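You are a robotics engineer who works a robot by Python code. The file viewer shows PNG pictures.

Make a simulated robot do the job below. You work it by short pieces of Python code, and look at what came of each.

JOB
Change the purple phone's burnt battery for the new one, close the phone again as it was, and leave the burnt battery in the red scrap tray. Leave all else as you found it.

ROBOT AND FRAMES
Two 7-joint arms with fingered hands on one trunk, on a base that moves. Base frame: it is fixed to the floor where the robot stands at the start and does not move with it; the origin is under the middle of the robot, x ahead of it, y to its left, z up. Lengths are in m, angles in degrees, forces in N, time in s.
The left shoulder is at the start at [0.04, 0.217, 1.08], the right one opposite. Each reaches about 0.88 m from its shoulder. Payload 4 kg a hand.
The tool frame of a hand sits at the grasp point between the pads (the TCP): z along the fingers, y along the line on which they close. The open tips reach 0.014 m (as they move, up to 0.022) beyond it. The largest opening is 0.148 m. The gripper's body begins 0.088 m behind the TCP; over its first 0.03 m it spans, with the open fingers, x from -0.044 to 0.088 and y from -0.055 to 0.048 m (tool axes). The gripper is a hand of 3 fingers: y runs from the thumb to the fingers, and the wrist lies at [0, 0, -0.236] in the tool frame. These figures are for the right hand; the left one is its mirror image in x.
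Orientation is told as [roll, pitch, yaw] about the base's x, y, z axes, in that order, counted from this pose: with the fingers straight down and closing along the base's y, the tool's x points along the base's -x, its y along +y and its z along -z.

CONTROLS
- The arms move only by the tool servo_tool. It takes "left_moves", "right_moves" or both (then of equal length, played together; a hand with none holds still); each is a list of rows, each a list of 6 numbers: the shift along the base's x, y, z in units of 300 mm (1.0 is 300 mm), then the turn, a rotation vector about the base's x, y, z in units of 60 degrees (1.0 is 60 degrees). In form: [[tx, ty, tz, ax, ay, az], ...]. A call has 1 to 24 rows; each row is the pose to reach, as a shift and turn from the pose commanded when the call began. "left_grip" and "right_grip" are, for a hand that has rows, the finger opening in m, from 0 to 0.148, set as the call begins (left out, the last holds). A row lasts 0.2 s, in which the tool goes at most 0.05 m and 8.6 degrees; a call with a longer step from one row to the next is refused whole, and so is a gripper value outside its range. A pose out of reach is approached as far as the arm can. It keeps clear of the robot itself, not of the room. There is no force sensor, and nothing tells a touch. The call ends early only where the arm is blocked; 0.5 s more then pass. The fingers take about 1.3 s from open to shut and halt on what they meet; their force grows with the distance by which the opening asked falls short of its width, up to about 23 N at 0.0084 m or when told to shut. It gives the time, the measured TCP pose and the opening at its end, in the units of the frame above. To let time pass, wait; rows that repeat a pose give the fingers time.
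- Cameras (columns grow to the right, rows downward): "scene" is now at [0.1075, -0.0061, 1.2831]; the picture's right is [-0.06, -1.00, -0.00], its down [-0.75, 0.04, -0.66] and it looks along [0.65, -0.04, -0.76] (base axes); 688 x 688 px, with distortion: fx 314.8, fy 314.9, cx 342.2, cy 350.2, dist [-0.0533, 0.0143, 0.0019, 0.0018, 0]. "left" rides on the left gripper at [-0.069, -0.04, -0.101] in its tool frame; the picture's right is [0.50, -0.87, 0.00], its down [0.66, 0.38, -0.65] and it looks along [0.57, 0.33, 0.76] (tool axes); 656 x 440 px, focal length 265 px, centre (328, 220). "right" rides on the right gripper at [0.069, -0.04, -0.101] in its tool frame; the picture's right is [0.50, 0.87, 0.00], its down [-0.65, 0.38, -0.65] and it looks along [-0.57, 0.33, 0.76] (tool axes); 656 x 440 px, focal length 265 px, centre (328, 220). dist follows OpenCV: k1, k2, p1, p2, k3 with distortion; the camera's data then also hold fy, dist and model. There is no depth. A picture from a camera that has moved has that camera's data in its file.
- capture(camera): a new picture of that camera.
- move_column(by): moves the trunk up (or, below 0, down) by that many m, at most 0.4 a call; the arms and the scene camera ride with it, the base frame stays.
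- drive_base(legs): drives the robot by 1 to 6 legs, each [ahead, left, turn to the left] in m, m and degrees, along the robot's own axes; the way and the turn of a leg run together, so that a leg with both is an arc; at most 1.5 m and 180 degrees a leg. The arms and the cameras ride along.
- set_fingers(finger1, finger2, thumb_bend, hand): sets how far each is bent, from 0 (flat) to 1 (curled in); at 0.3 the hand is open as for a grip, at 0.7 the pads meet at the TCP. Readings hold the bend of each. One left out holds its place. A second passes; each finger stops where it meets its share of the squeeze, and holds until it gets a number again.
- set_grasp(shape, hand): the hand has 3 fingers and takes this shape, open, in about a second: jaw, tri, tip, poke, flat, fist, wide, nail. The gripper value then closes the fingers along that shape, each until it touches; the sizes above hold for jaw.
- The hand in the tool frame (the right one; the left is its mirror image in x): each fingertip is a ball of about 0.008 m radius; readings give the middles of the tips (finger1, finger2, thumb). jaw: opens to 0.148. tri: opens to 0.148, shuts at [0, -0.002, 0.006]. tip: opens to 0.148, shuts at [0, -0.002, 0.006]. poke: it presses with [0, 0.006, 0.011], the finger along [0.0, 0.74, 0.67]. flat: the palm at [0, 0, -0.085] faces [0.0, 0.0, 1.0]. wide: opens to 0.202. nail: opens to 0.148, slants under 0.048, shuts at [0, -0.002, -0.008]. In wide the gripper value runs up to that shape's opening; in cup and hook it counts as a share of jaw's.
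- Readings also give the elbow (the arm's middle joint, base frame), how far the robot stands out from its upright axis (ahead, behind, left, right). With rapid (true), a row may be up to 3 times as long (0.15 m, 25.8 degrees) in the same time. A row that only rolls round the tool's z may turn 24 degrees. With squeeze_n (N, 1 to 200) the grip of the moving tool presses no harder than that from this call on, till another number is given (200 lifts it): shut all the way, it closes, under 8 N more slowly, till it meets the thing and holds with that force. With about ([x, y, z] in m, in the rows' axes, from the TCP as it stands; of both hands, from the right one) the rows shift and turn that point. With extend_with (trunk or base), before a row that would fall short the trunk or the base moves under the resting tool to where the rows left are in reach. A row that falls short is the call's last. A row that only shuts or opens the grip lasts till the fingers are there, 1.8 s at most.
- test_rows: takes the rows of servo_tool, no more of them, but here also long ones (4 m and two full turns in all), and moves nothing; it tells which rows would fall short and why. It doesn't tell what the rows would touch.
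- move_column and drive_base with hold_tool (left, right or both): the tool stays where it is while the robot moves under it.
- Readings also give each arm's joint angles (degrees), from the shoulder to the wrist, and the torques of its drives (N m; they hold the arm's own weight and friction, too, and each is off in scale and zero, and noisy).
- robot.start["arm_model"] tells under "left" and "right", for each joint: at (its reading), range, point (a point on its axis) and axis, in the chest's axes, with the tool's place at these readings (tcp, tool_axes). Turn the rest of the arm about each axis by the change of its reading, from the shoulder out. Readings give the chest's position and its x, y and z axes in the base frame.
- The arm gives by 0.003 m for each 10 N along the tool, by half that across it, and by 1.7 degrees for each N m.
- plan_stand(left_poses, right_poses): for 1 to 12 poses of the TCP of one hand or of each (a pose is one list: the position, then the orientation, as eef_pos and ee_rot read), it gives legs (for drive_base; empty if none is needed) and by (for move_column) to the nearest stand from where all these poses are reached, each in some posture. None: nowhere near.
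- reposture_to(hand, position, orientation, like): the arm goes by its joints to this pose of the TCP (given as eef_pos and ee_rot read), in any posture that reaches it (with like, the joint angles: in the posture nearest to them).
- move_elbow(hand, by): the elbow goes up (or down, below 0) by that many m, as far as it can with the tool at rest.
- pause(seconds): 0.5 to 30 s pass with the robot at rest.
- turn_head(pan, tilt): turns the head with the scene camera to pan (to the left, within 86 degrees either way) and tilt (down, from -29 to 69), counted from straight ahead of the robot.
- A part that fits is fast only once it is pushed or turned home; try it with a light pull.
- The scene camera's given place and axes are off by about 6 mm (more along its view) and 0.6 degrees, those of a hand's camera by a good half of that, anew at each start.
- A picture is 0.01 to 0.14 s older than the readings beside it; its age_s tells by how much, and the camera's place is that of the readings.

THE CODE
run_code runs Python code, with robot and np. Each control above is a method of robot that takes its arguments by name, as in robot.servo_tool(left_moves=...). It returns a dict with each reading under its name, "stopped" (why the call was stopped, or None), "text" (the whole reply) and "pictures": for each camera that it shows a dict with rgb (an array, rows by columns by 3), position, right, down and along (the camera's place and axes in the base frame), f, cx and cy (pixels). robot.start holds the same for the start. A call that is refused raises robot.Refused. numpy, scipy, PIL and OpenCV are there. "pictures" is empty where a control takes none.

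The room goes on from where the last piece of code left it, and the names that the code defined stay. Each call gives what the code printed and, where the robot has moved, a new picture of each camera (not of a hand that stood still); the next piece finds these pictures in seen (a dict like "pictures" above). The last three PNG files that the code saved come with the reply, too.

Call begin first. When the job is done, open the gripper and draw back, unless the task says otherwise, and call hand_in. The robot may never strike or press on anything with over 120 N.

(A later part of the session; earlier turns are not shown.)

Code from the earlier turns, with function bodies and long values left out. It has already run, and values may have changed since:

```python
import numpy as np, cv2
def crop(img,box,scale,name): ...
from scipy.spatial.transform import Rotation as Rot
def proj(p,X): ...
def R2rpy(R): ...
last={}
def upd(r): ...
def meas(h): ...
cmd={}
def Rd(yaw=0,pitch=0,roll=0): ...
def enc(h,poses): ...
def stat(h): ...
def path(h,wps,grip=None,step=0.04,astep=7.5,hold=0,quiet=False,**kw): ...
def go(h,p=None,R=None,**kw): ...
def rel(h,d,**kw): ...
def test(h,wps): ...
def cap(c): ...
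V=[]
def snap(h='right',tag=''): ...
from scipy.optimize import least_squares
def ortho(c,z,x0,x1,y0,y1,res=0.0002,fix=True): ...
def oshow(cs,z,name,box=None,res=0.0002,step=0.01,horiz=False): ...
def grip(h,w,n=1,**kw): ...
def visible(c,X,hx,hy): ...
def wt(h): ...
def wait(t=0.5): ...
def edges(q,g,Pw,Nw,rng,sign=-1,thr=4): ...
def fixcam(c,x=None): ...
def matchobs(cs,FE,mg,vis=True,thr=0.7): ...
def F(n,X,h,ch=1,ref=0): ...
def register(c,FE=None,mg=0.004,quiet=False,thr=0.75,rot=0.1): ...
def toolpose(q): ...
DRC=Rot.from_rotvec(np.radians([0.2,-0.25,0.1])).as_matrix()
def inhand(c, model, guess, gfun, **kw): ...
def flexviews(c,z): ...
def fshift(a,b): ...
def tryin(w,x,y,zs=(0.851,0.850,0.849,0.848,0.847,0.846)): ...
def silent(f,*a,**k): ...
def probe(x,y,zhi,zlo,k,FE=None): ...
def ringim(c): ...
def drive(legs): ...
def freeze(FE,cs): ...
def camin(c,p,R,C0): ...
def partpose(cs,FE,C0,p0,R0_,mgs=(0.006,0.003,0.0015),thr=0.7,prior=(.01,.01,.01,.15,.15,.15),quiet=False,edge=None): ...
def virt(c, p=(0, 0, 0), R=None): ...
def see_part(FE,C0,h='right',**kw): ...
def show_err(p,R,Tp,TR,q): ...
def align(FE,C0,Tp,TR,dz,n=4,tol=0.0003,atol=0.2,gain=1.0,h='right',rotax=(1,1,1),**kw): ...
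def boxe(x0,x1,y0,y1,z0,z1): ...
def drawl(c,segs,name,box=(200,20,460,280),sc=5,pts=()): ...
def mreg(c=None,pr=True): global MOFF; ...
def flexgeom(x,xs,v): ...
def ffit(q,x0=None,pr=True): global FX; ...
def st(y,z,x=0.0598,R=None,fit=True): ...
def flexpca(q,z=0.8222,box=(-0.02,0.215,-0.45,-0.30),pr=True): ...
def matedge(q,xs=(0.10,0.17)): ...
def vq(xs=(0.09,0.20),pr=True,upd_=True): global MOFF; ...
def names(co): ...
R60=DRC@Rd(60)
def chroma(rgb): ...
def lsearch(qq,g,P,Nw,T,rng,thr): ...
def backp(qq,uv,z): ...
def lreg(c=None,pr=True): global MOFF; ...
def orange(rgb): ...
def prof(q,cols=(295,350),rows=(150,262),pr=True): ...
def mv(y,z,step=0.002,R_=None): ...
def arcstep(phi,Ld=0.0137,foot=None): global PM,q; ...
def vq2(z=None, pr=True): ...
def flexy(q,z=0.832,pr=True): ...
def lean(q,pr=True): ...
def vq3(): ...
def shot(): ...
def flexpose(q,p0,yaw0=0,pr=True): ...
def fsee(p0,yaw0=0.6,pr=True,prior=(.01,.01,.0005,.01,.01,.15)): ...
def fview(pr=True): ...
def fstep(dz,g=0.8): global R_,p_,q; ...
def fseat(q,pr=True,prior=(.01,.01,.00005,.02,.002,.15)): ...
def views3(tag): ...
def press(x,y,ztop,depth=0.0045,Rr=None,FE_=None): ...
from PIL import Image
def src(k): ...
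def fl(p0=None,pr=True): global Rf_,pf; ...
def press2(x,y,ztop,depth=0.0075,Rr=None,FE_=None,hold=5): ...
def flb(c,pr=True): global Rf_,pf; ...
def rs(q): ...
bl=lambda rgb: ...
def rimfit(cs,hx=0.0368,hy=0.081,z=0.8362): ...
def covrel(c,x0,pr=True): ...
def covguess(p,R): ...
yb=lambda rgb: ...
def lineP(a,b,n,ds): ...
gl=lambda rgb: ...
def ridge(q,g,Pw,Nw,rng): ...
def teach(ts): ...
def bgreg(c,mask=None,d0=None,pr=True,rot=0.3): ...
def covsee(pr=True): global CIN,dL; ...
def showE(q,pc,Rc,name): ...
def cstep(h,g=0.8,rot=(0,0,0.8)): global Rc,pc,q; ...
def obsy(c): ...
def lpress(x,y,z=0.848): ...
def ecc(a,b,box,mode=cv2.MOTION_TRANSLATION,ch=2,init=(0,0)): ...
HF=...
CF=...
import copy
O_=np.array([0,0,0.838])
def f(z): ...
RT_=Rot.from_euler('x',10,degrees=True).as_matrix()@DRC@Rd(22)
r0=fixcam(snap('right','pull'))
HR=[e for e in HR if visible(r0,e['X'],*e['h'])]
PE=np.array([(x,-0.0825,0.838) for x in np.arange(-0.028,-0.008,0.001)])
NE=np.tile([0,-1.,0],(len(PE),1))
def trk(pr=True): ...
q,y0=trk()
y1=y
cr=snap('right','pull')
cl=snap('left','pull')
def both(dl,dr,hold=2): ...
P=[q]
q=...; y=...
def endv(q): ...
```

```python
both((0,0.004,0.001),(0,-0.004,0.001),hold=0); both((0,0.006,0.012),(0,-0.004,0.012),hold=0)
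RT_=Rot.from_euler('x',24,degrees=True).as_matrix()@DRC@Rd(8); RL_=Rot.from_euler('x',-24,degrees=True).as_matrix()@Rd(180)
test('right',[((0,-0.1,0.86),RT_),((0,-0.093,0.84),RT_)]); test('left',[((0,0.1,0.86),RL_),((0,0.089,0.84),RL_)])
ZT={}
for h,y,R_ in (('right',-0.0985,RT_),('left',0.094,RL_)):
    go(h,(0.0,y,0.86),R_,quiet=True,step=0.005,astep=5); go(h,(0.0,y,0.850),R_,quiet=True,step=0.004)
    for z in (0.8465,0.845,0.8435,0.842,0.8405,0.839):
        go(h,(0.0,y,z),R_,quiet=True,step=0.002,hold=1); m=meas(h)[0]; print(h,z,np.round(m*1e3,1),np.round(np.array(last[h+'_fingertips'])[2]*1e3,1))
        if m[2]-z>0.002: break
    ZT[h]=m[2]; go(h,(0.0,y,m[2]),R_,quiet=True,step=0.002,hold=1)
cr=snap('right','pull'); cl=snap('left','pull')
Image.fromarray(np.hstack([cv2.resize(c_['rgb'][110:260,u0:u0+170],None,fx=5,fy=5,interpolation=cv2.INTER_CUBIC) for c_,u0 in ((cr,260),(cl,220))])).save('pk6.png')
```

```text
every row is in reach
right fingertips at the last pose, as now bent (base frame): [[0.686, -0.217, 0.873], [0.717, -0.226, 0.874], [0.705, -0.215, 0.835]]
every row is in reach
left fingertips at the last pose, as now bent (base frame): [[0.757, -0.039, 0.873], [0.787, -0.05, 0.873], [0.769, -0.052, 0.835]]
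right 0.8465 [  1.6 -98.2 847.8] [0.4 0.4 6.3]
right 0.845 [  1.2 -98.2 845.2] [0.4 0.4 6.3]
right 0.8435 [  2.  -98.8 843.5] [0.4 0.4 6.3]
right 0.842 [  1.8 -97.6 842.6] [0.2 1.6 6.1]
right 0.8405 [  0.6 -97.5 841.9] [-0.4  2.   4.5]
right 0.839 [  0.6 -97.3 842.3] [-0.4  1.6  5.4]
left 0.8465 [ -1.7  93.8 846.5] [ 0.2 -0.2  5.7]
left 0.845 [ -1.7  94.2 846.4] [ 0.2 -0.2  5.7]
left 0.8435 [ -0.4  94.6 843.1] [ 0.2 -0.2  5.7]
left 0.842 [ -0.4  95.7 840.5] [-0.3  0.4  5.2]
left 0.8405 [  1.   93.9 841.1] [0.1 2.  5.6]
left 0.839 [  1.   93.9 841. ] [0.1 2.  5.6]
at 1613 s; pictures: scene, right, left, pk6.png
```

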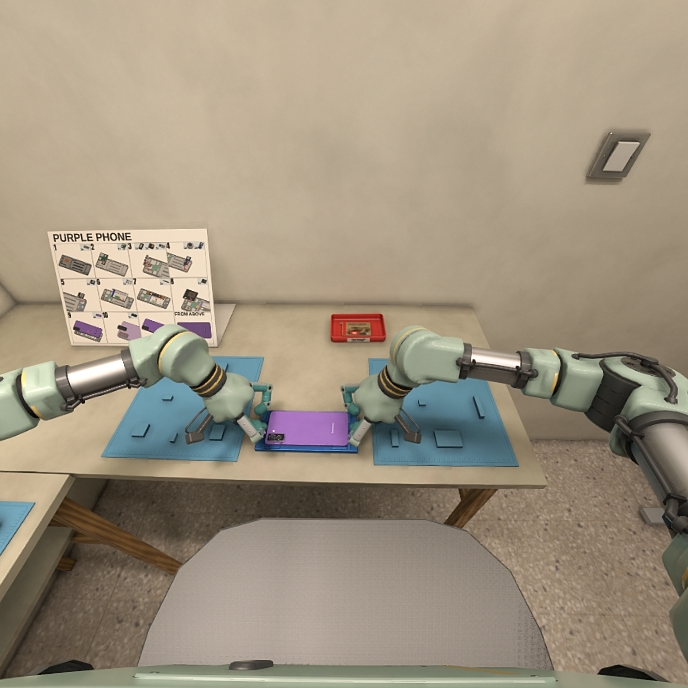

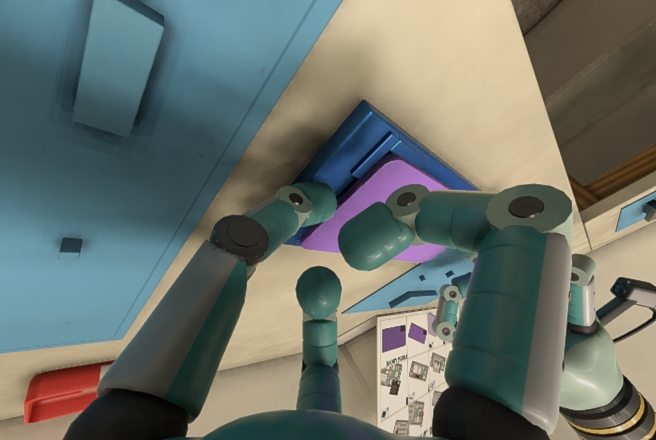

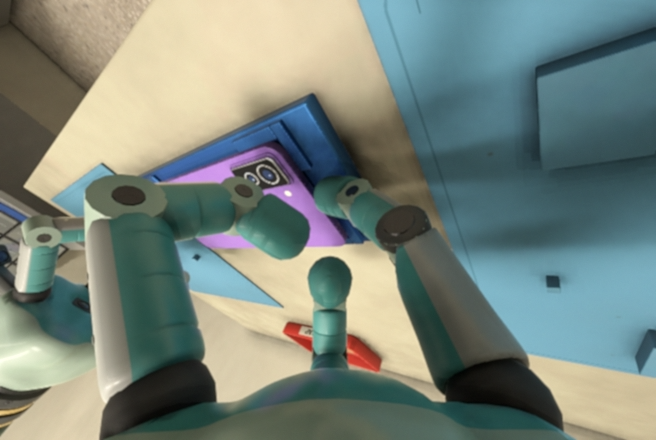

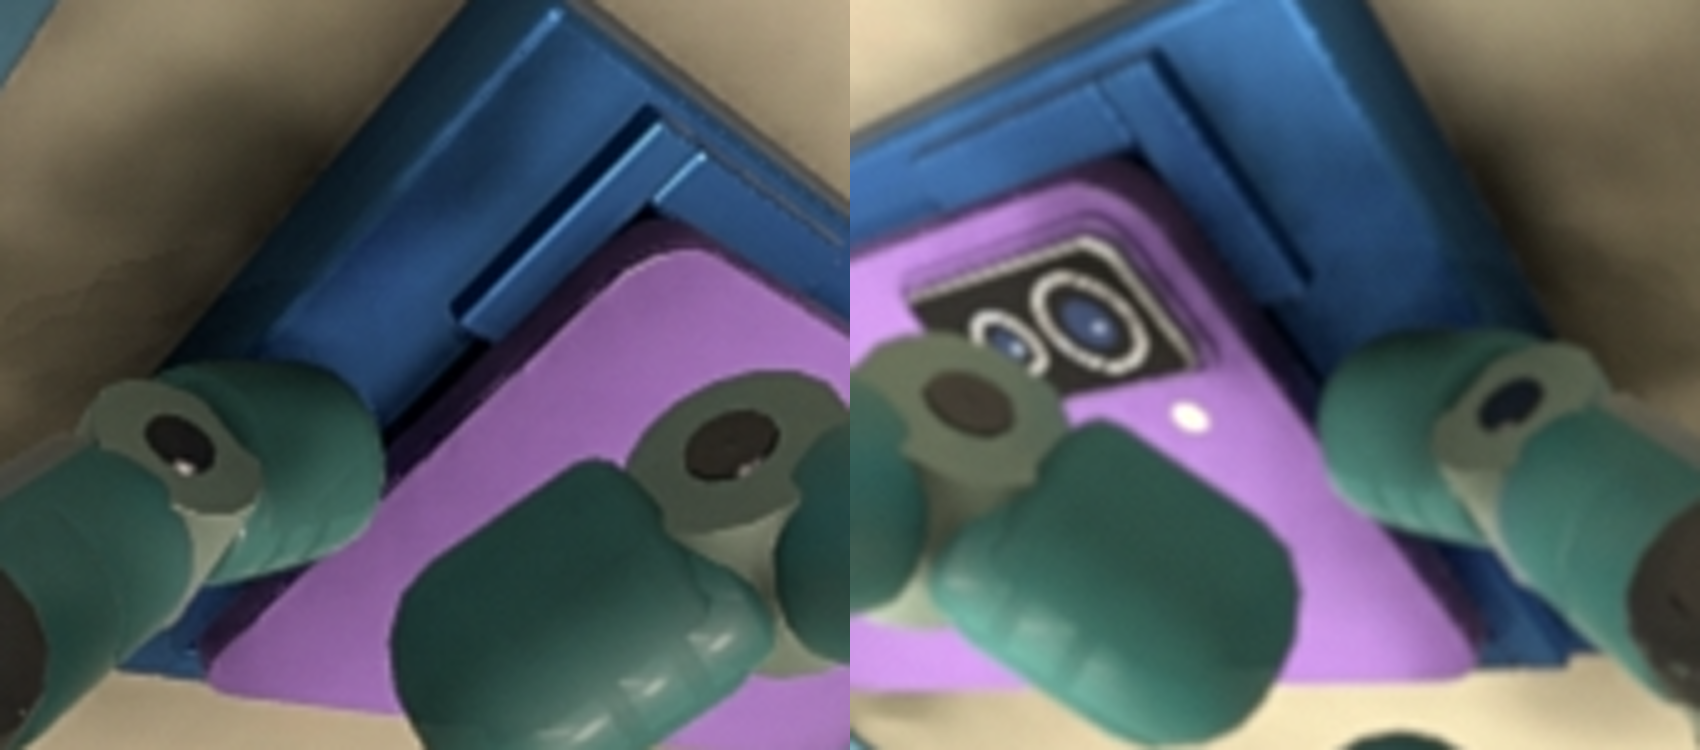

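```python
go('right',(0.0,-0.0975,0.8418),RT_,quiet=True,step=0.002,hold=1); go('left',(0.0,0.094,0.8416),RL_,quiet=True,step=0.002,hold=1)
r0=fixcam(snap('right','pull')); r0['fixed']=True
HR=[F('pc',(-0.0445,-0.1015,0.8297),(.005,.004),2),F('be',(-0.0175,-0.089,0.8320),(.004,.0028),2),F('bc',(-0.042,-0.087,0.8327),(.004,.004),2)]
freeze(HR,[r0])
q,y0=trk()
for k in range(9):
    rel('right',(0,0.0007,0),quiet=True,hold=1); q,y=trk()
    if y-y0>0.0004: break
y1=y
for k in range(12):
    rel('left',(0,-0.0007,0),quiet=True,hold=1); q,y=trk()
    if y1-y>0.00015: break
print('   tips',np.round(np.array(last['left_fingertips'])[2]*1e3,1),np.round(np.array(last['right_fingertips'])[2]*1e3,1))
```

```text
cmd R [-97.5 841.8] L [ 94.  841.6] | tcp R [  0.5 -97.2 844.1] meas L [  0.9  92.6 842.7] | cover edge y -84.23
cmd R [-96.8 841.8] L [ 94.  841.6] | tcp R [  0.4 -96.5 844.1] meas L [  0.8  92.7 842.6] | cover edge y -84.13
cmd R [-96.1 841.8] L [ 94.  841.6] | tcp R [  0.3 -96.  844.2] meas L [  0.8  92.6 842.5] | cover edge y -84.18
cmd R [-95.4 841.8] L [ 94.  841.6] | tcp R [  0.3 -95.3 844.4] meas L [  0.8  92.5 842.3] | cover edge y -84.17
cmd R [-94.7 841.8] L [ 94.  841.6] | tcp R [  0.4 -94.6 844.3] meas L [  0.8  92.7 842.5] | cover edge y -83.80
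cmd R [-94.7 841.8] L [ 93.3 841.6] | tcp R [  0.4 -94.1 844.1] meas L [  0.8  92.5 842.4] | cover edge y -83.47
cmd R [-94.7 841.8] L [ 92.6 841.6] | tcp R [  0.3 -94.3 844.4] meas L [  0.8  92.  842.7] | cover edge y -83.26
cmd R [-94.7 841.8] L [ 91.9 841.6] | tcp R [  0.3 -94.4 844.5] meas L [ -0.9  92.9 843.7] | cover edge y -83.36
cmd R [-94.7 841.8] L [ 91.2 841.6] | tcp R [  0.3 -93.6 844.2] meas L [  0.6  91.2 843.5] | cover edge y -83.60
cmd R [-94.7 841.8] L [ 90.5 841.6] | tcp R [  0.3 -94.  844.7] meas L [  0.6  91.1 843.6] | cover edge y -83.82
cmd R [-94.7 841.8] L [ 89.8 841.6] | tcp R [  0.3 -94.1 844.6] meas L [  0.6  91.1 843.6] | cover edge y -83.81
cmd R [-94.7 841.8] L [ 89.1 841.6] | tcp R [  0.3 -94.3 844.8] meas L [  0.1  91.6 843.1] | cover edge y -84.09
   tips [ 0.4 -0.6  6.4] [-0.1  0.5  6.1]
at 1621 s; pictures: scene, right
```

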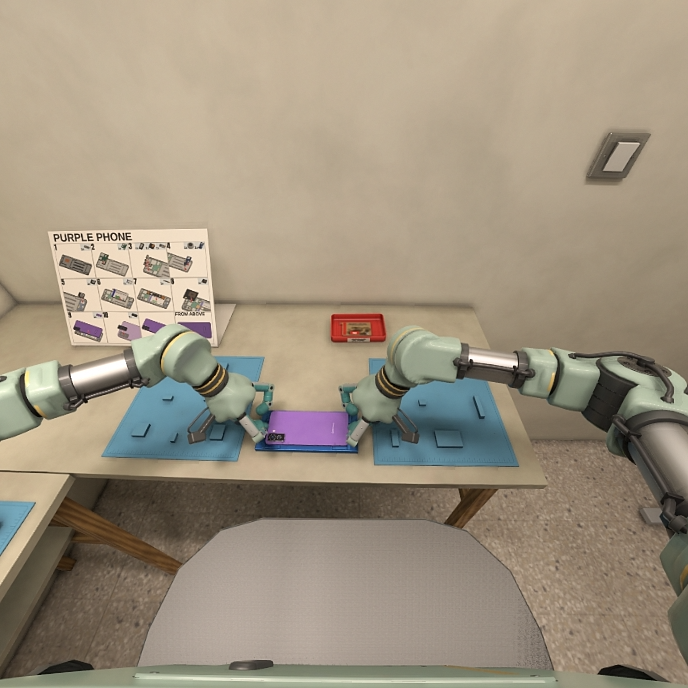

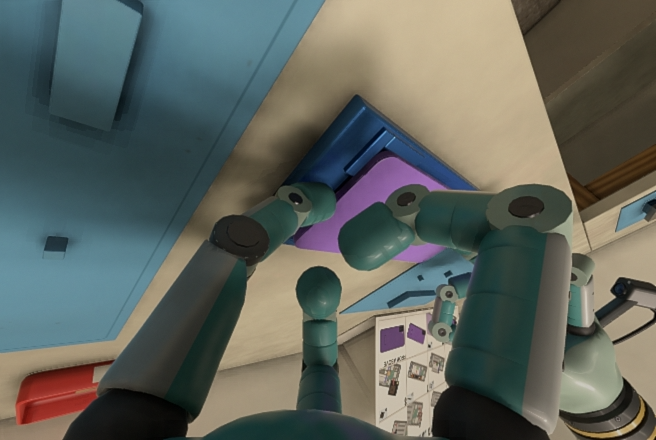

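```python
both((0,0,0),(0,0.0013,0)); q,y=trk(); P=[q]; PLc=[snap('left','pull')]
for k in range(4):
    both((0,0,0.001),(0,0,0.001)); q,y=trk(); P.append(q); PLc.append(snap('left','pull'))
    print('   tips',np.round(np.array(last['left_fingertips'])[2]*1e3,1),np.round(np.array(last['right_fingertips'])[2]*1e3,1))
    if k>=2 and q['tcp'][2]-P[0]['tcp'][2]>0.002: break
Image.fromarray(np.hstack([endv(c_) for c_ in P[-4:]])).save('pk7.png')
gam=lambda im: np.clip(255*(im/255.)**0.6,0,255).astype(np.uint8)
Image.fromarray(np.hstack([cv2.resize(gam(c_['rgb'][100:230,230:360]),None,fx=6,fy=6,interpolation=cv2.INTER_CUBIC) for c_ in (PLc[0],PLc[-1])])).save('pk8.png')
```

```text
cmd R [-93.4 841.8] L [ 89.1 841.6] | tcp R [  0.2 -93.7 844.7] meas L [  0.   91.4 843. ] | cover edge y -84.21
cmd R [-93.4 842.8] L [ 89.1 842.6] | tcp R [  0.3 -93.1 845.2] meas L [  0.2  89.5 844.9] | cover edge y -84.28
   tips [-0.5 -0.1  7.3] [ 0.3 -1.   6.9]
cmd R [-93.4 843.8] L [ 89.1 843.6] | tcp R [  0.3 -92.8 845.1] meas L [  0.6  90.1 842.8] | cover edge y -84.19
   tips [ 0.1 -1.2  5.8] [ 0.3 -1.   6.9]
cmd R [-93.4 844.8] L [ 89.1 844.6] | tcp R [  0.4 -93.4 845.3] meas L [  0.2  90.2 843.3] | cover edge y -84.29
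   tips [-0.4  0.2  6.6] [0.1 0.3 5.7]
cmd R [-93.4 845.8] L [ 89.1 845.6] | tcp R [  0.3 -93.1 845.8] meas L [  0.2  90.3 844.3] | cover edge y -84.29
   tips [-1.3 -1.   6.6] [ 0.  -1.   7.4]
at 1626 s; pictures: scene, pk7.png, pk8.png
```

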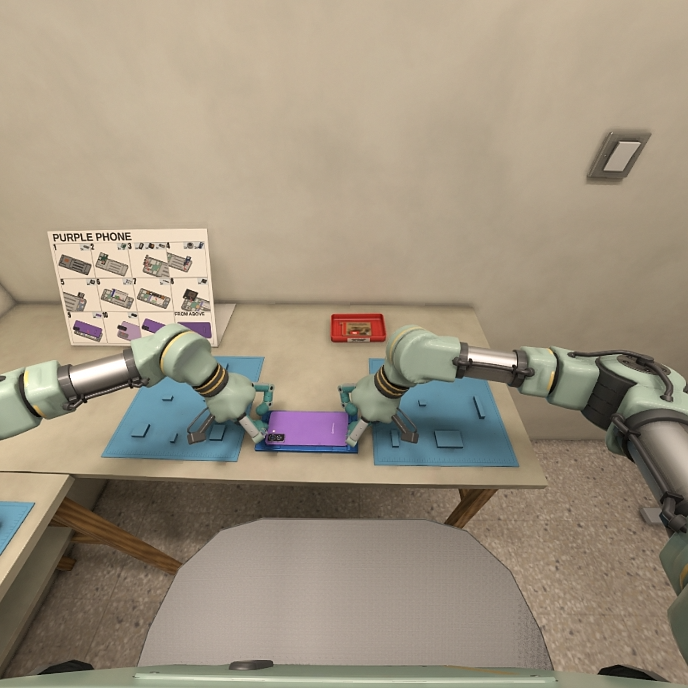

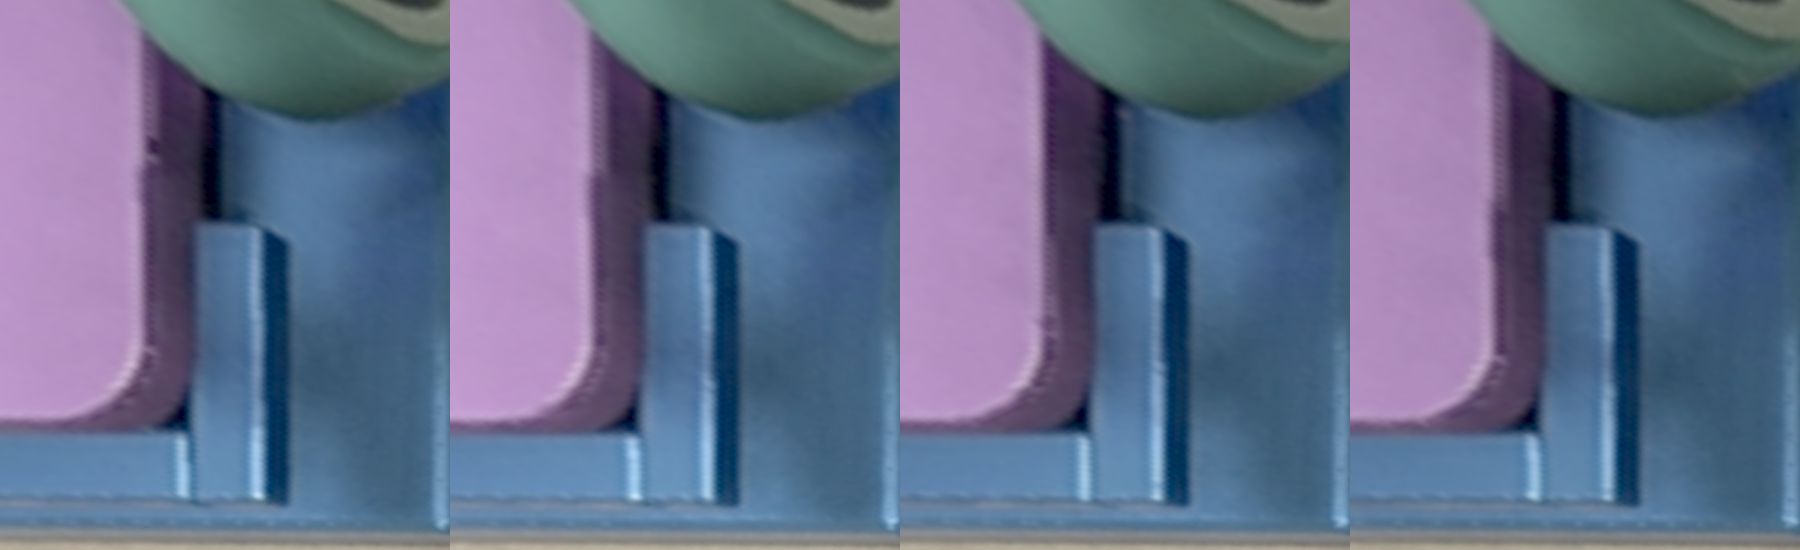

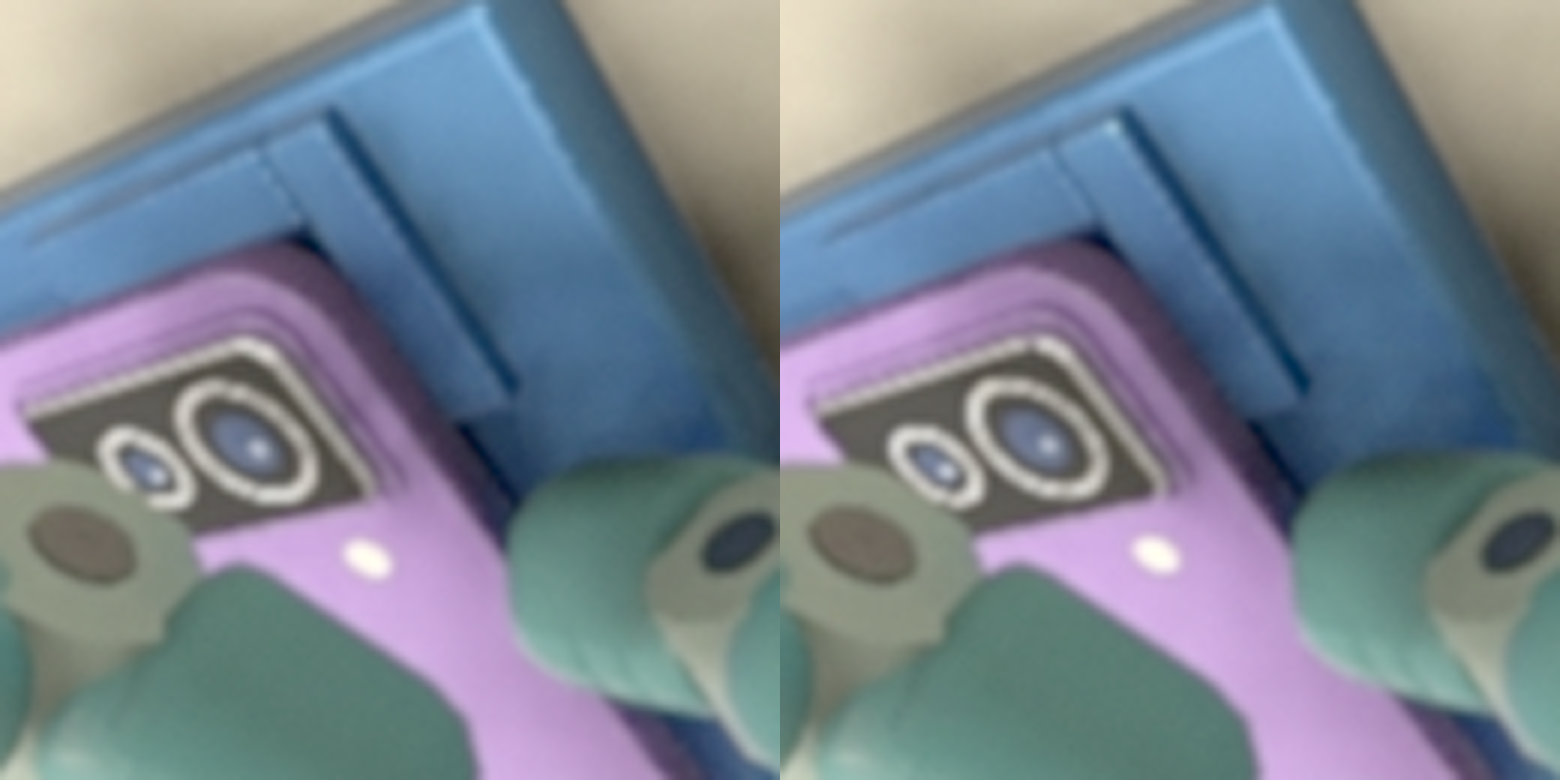

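```python
yb0=y
for k in range(3):
    both((0,0,0.0008),(0,0,0.0008)); q,y=trk(); P.append(q); PLc.append(snap('left','pull'))
    print('   tips',np.round(np.array(last['left_fingertips'])[2]*1e3,1),np.round(np.array(last['right_fingertips'])[2]*1e3,1))
    if y-yb0>0.0022: break
Image.fromarray(np.hstack([endv(c_) for c_ in P[-4:]])).save('pk9.png')
Image.fromarray(np.hstack([cv2.resize(gam(c_['rgb'][100:230,230:360]),None,fx=6,fy=6,interpolation=cv2.INTER_CUBIC) for c_ in (PLc[0],PLc[-1])])).save('pk10.png')
```

```text
cmd R [-93.4 846.6] L [ 89.1 846.4] | tcp R [  0.2 -93.9 846.7] meas L [  0.1  90.8 844.3] | cover edge y -84.04
   tips [-0.2 -0.4  6. ] [0.7 0.1 6.1]
cmd R [-93.4 847.4] L [ 89.1 847.2] | tcp R [  0.2 -93.6 847.3] meas L [ -0.   91.  845.3] | cover edge y -84.10
   tips [0.3 1.5 6.1] [-0.2  0.8  5.2]
cmd R [-93.4 848.2] L [ 89.1 848. ] | tcp R [  0.2 -93.1 848.8] meas L [ -1.   90.9 847.3] | cover edge y -84.10
   tips [0.3 1.5 6.1] [-0.3  0.3  6.3]
at 1628 s; pictures: scene, pk9.png, pk10.png
```

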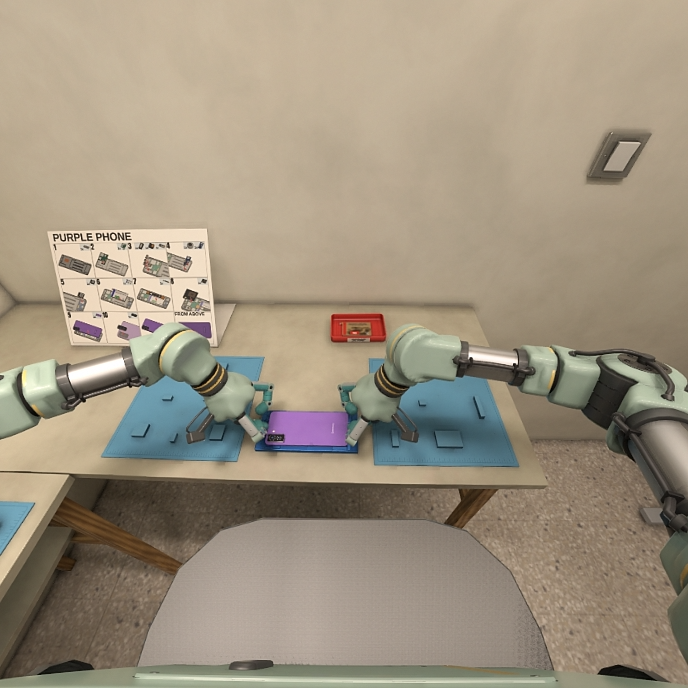

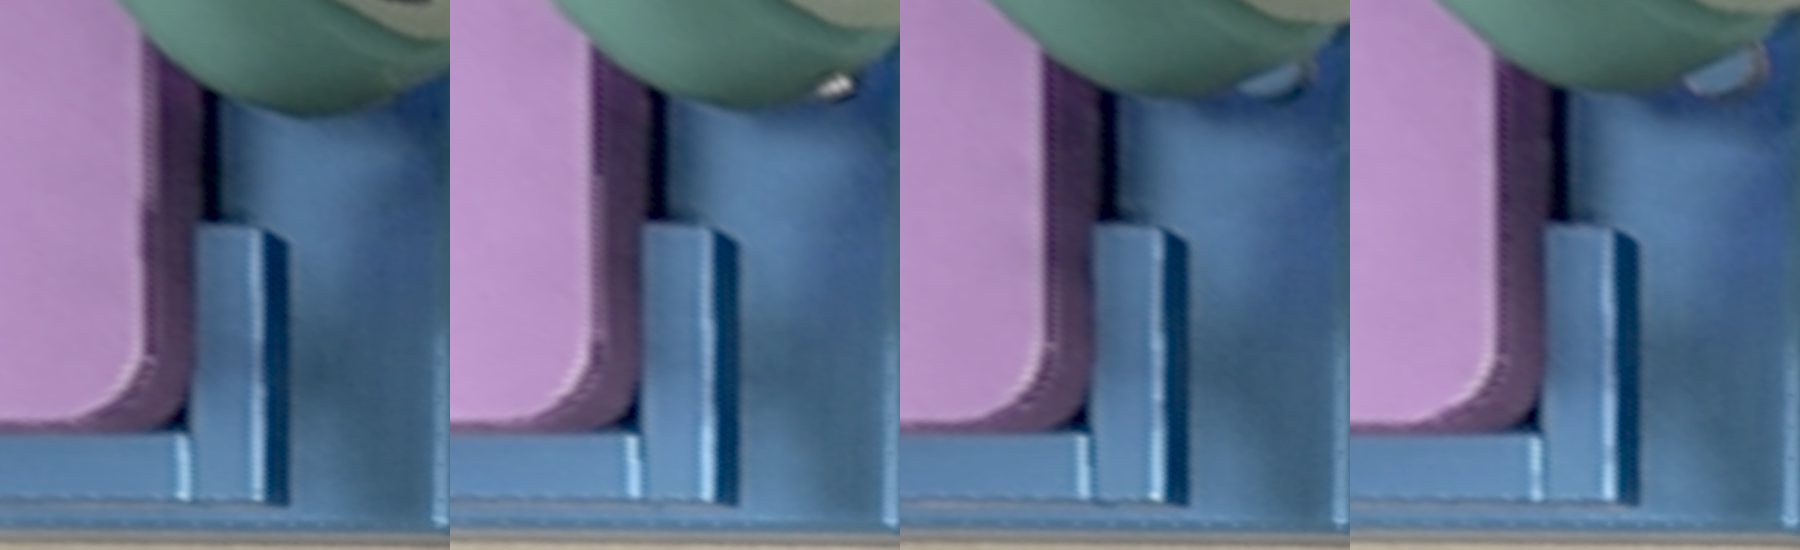

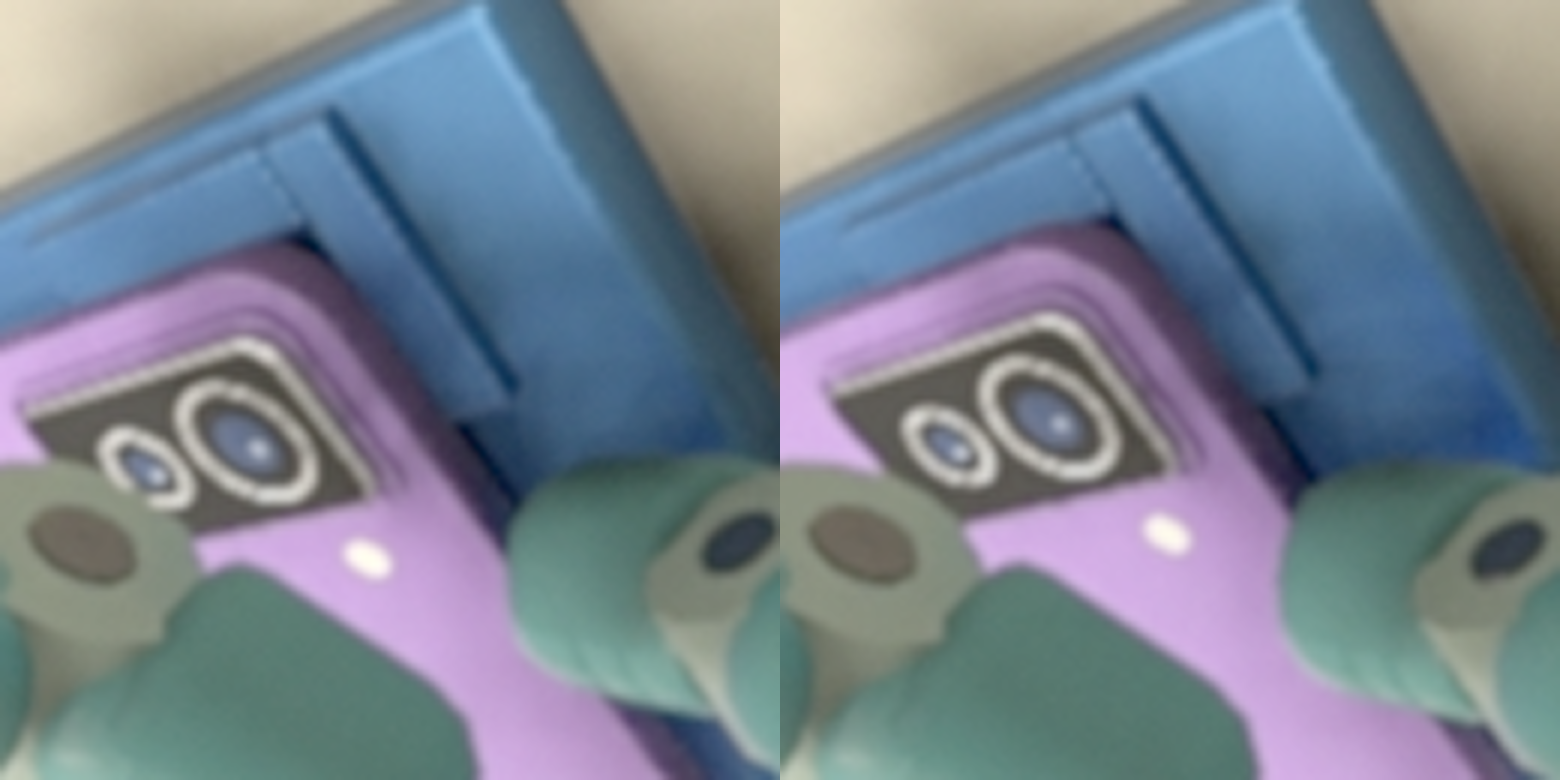

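```python
both((0,0.003,0.001),(0,-0.003,0.001),hold=0); both((0,0.008,0.015),(0,-0.008,0.015),hold=0)
go('left',(0,0.13,0.92),Rd(180),quiet=True,step=0.015,astep=6); go('right',(0,-0.125,0.91),Rd(10),quiet=True,step=0.015,astep=6)
upd(robot.set_grasp(shape='jaw',hand='left')); grip('left',0.148,n=1,squeeze_n=200)
path('left',[((0,0.22,0.95),Rd(90)),((-0.02,0.28,0.96),Rd(0))],quiet=True)
upd(robot.set_grasp(shape='jaw',hand='right')); grip('right',0.002,n=2,squeeze_n=200)
go('right',(0,0,0.88),R60,quiet=True)
def rpress(x,y,ztop,depth):
    zt=ztop+0.0162-0.001; y-=0.001
    go('right',(x,y,zt+0.009),R60,quiet=True,step=0.012); go('right',(x,y,zt+0.001),R60,quiet=True,step=0.003)
    go('right',(x,y,zt-depth),R60,quiet=True,step=0.0015,hold=4); m=meas('right')[0]
    print((x,y),'meas',np.round(m*1e3,1),'about %.0f N'%((m[2]-cmd['right'][0][2])*3300),last['stopped'])
    go('right',(x,y,zt+0.001),R60,quiet=True,step=0.002); go('right',(x,y,0.866),R60,quiet=True,step=0.004)
rpress(0.0,0.0,0.838,0.010)
rpress(0.0,-0.062,0.838,0.008)
rpress(0.008,0.060,0.838,0.008)
rpress(-0.0252,0.0615,0.8402,0.004)
rpress(0.0,0.0,0.838,0.008)
go('right',(0,-0.01,0.90),R60,quiet=True); grip('right',0.148,n=1)
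EV2=[]
for i in (1,2,3,4):
    yw=round(R2rpy(V[i]['tR'])[2]); go('right',V[i]['tp'],Rd(yw),quiet=True); wait(0.5); EV2.append(snap('right','closed'))
rows=[]
for i,c in zip((1,2,3,4),EV2):
    r=fixcam(V[i]); r['fixed']=True
    H=[copy.deepcopy(e) for e in HF if visible(r,e['X'],*e['h'])]; freeze(H,[r])
    q=register(c,FE=H,mg=0.004,rot=0.15,thr=0.7,quiet=True)
    C=[copy.deepcopy(e) for e in CF if visible(r,e['X'],*e['h'])]; freeze(C,[r])
    for _,j,uv in matchobs([q],C,0.003,vis=False,thr=0.7): rows.append((q,C[j]['X'],uv,C[j]['n']))
def f(z): return np.ravel([proj(q,Rot.from_rotvec(z[3:]).apply(X-O_)+O_+z[:3])[0]-uv for q,X,uv,_ in rows])
o=least_squares(lambda z:np.r_[f(z)/0.15,z[4]/0.003],np.zeros(6),x_scale=0.001,loss='soft_l1')
print('cover shift vs start mm',np.round(o.x[:3]*1e3,2),'deg',np.round(np.degrees(o.x[3:]),2),'rms px',np.sqrt((f(o.x)**2).mean()).round(2),len(rows))
oshow([V[4],EV2[3]],0.838,'cmp2.png',box=(-0.05,0.05,-0.11,0.11),res=0.0002)
```

```text
(0.0, -0.001) meas [  0.7   1.3 852.4] about 30 N None
(0.0, -0.063) meas [  1.7 -60.9 853.7] about 28 N None
(0.008, 0.059) meas [  9.6  61.3 853.1] about 26 N None
(-0.0252, 0.0605) meas [-24.7  61.6 856.4] about 17 N None
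(0.0, -0.001) meas [ -1.2   1.  852.8] about 25 N None
cover shift vs start mm [ 0.21 -0.1  -0.04] deg [ 0.02 -0.    0.29] rms px 0.08 16
at 1695 s; pictures: scene, right, left, cmp2.png
```

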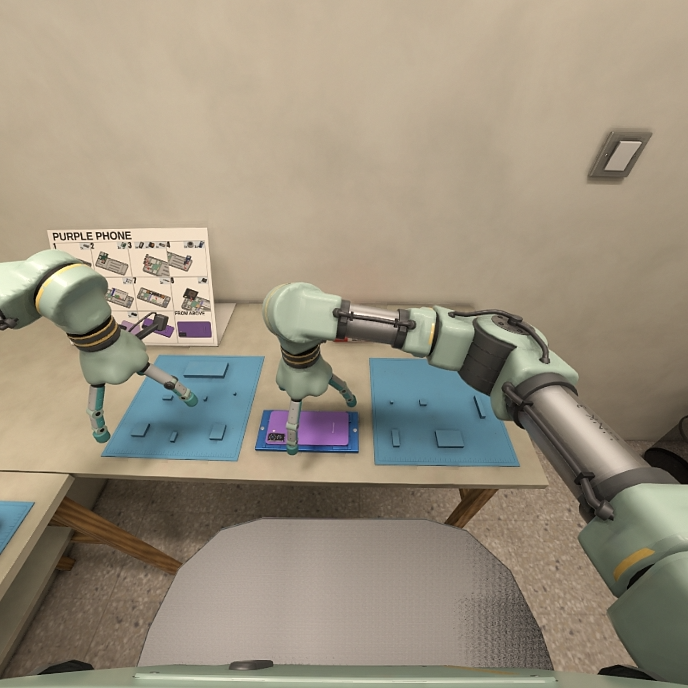

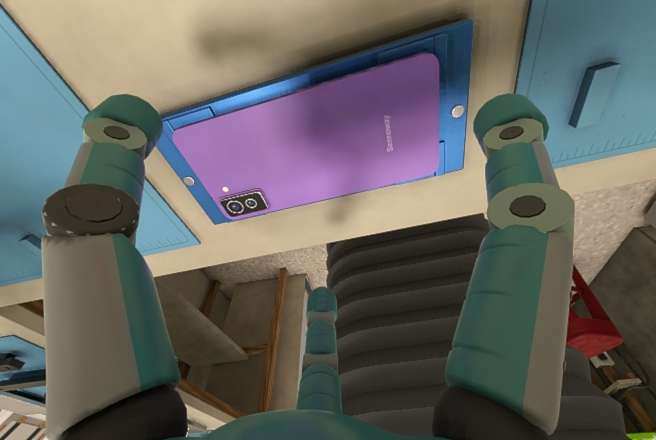

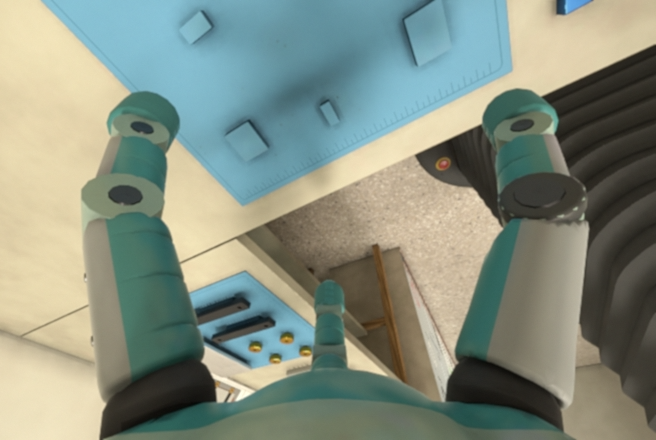

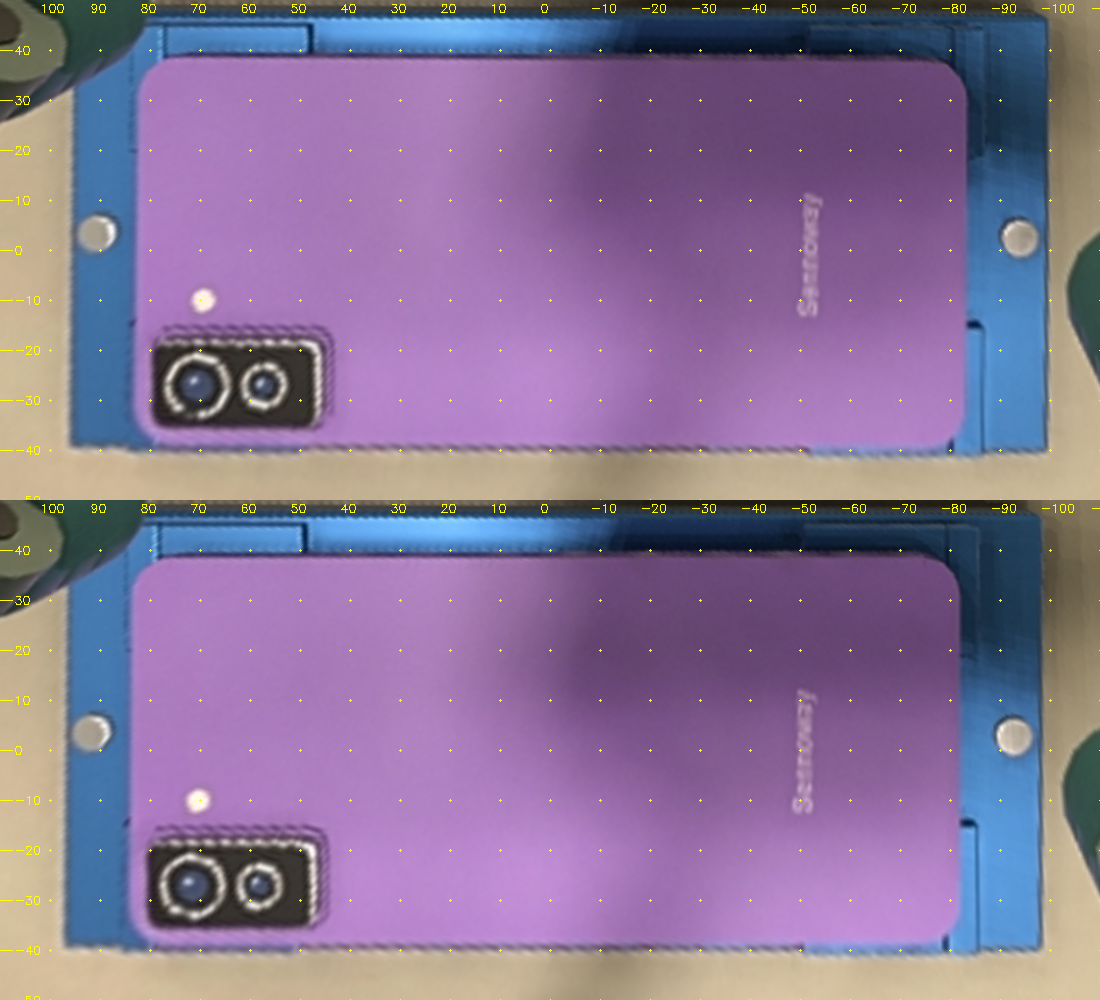

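```python
path('right',[((0.02,-0.06,0.96),Rd(80)),((0.16,-0.125,0.97),Rd(-15))],quiet=True); wait(0.5); ct=snap('right','tray')
crop(ct['rgb'],(180,60,500,300),4,'tray.png')
path('right',[((0.0,-0.2,1.0),Rd(0)),((-0.12,-0.36,1.03),Rd(0))],quiet=True)
go('left',(-0.12,0.24,1.03),Rd(0),quiet=True)
wait(1.0); cs_=cap('scene'); stat('left'); stat('right')
Image.fromarray(np.hstack([robot.start['pictures']['scene']['rgb'],cs_['rgb']])).save('final.png')
```

```text
left t=1706.1 pos [-0.1182  0.2416  1.0309] rpy [0.  0.2 0.1] err mm [1.8 1.6 0.9] deg [-0.   0.2  0.1] w 0.1473 stopped None
right t=1706.1 pos [-0.1173 -0.36    1.0321] rpy [0.  0.3 0.1] err mm [ 2.7 -0.   2.1] deg [-0.   0.3  0. ] w 0.1476 stopped None
at 1706 s; pictures: scene, right, left, tray.png, final.png
```

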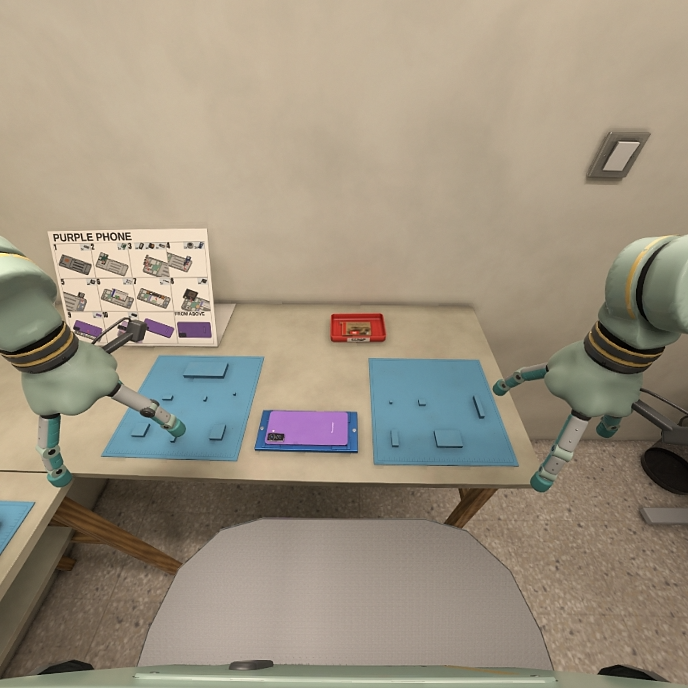

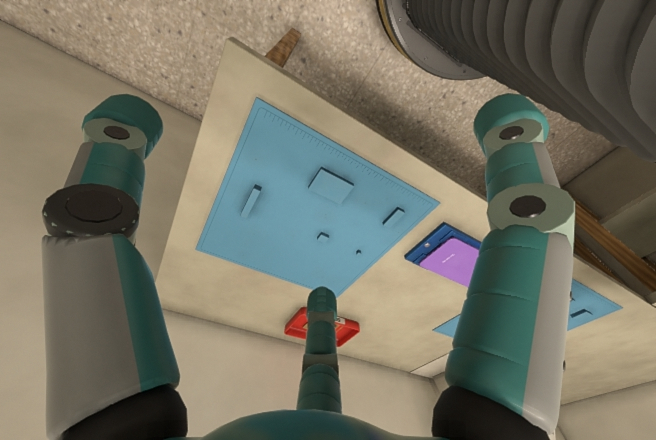

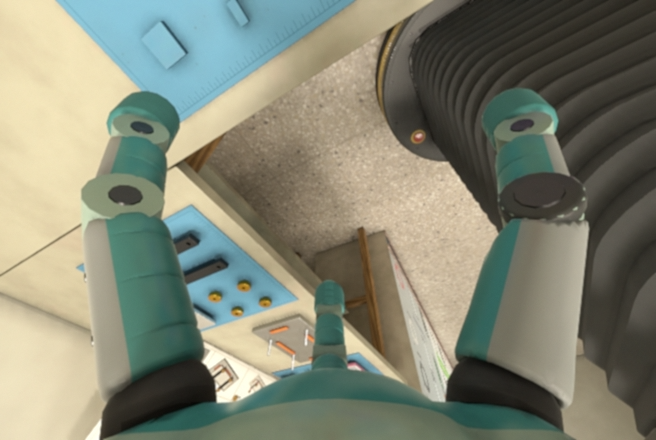

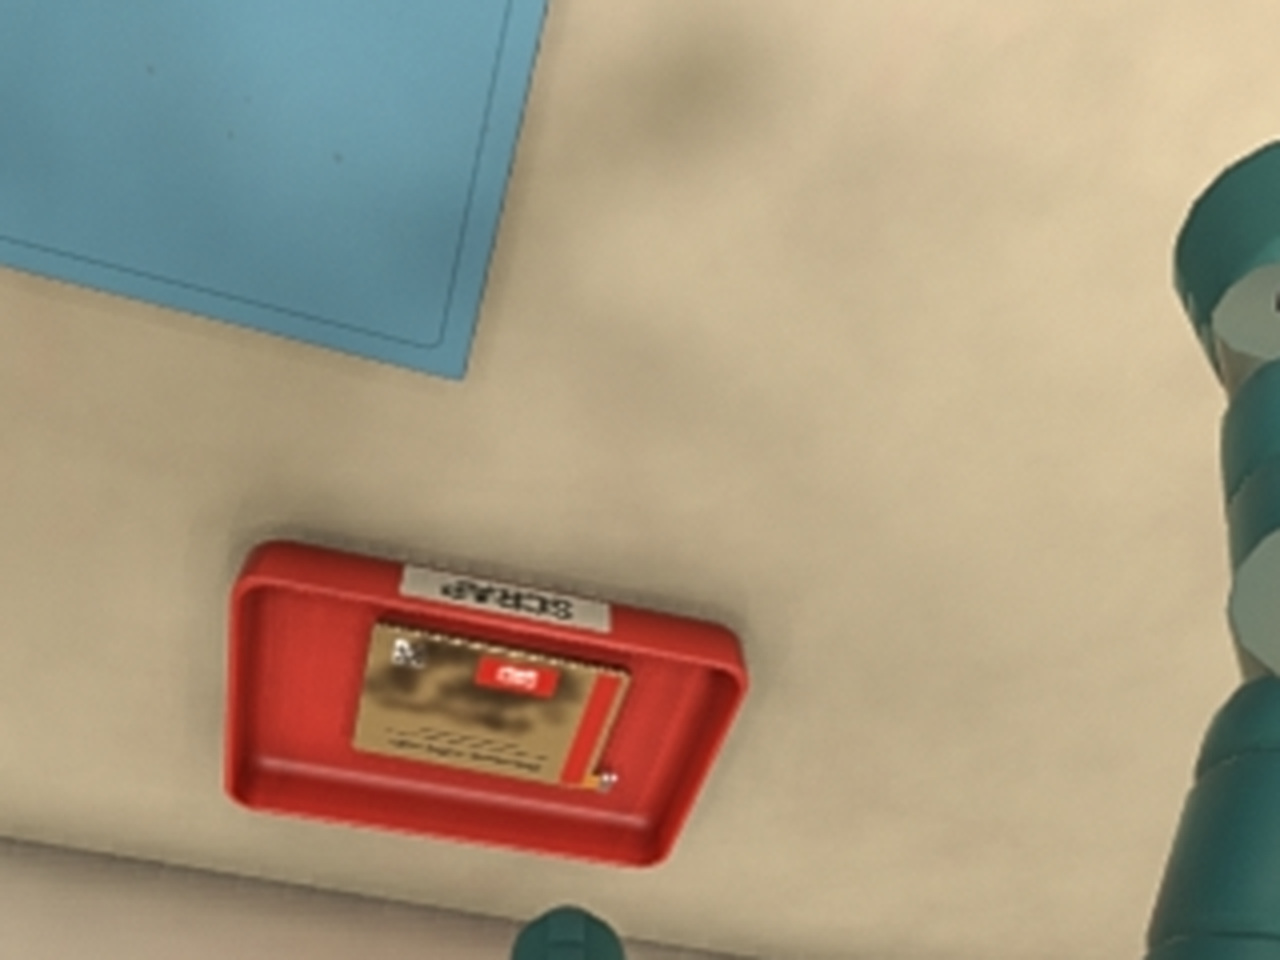

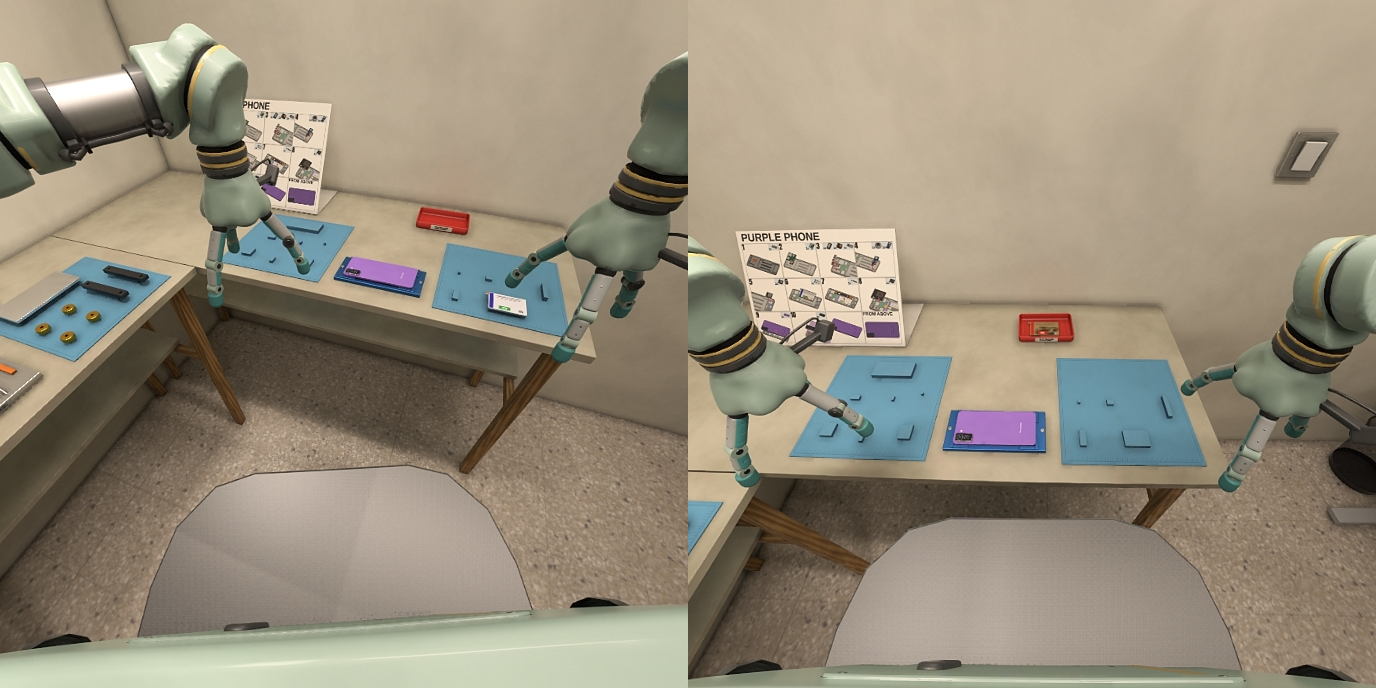

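Request:
hand_in()

```text
Handed in.
```

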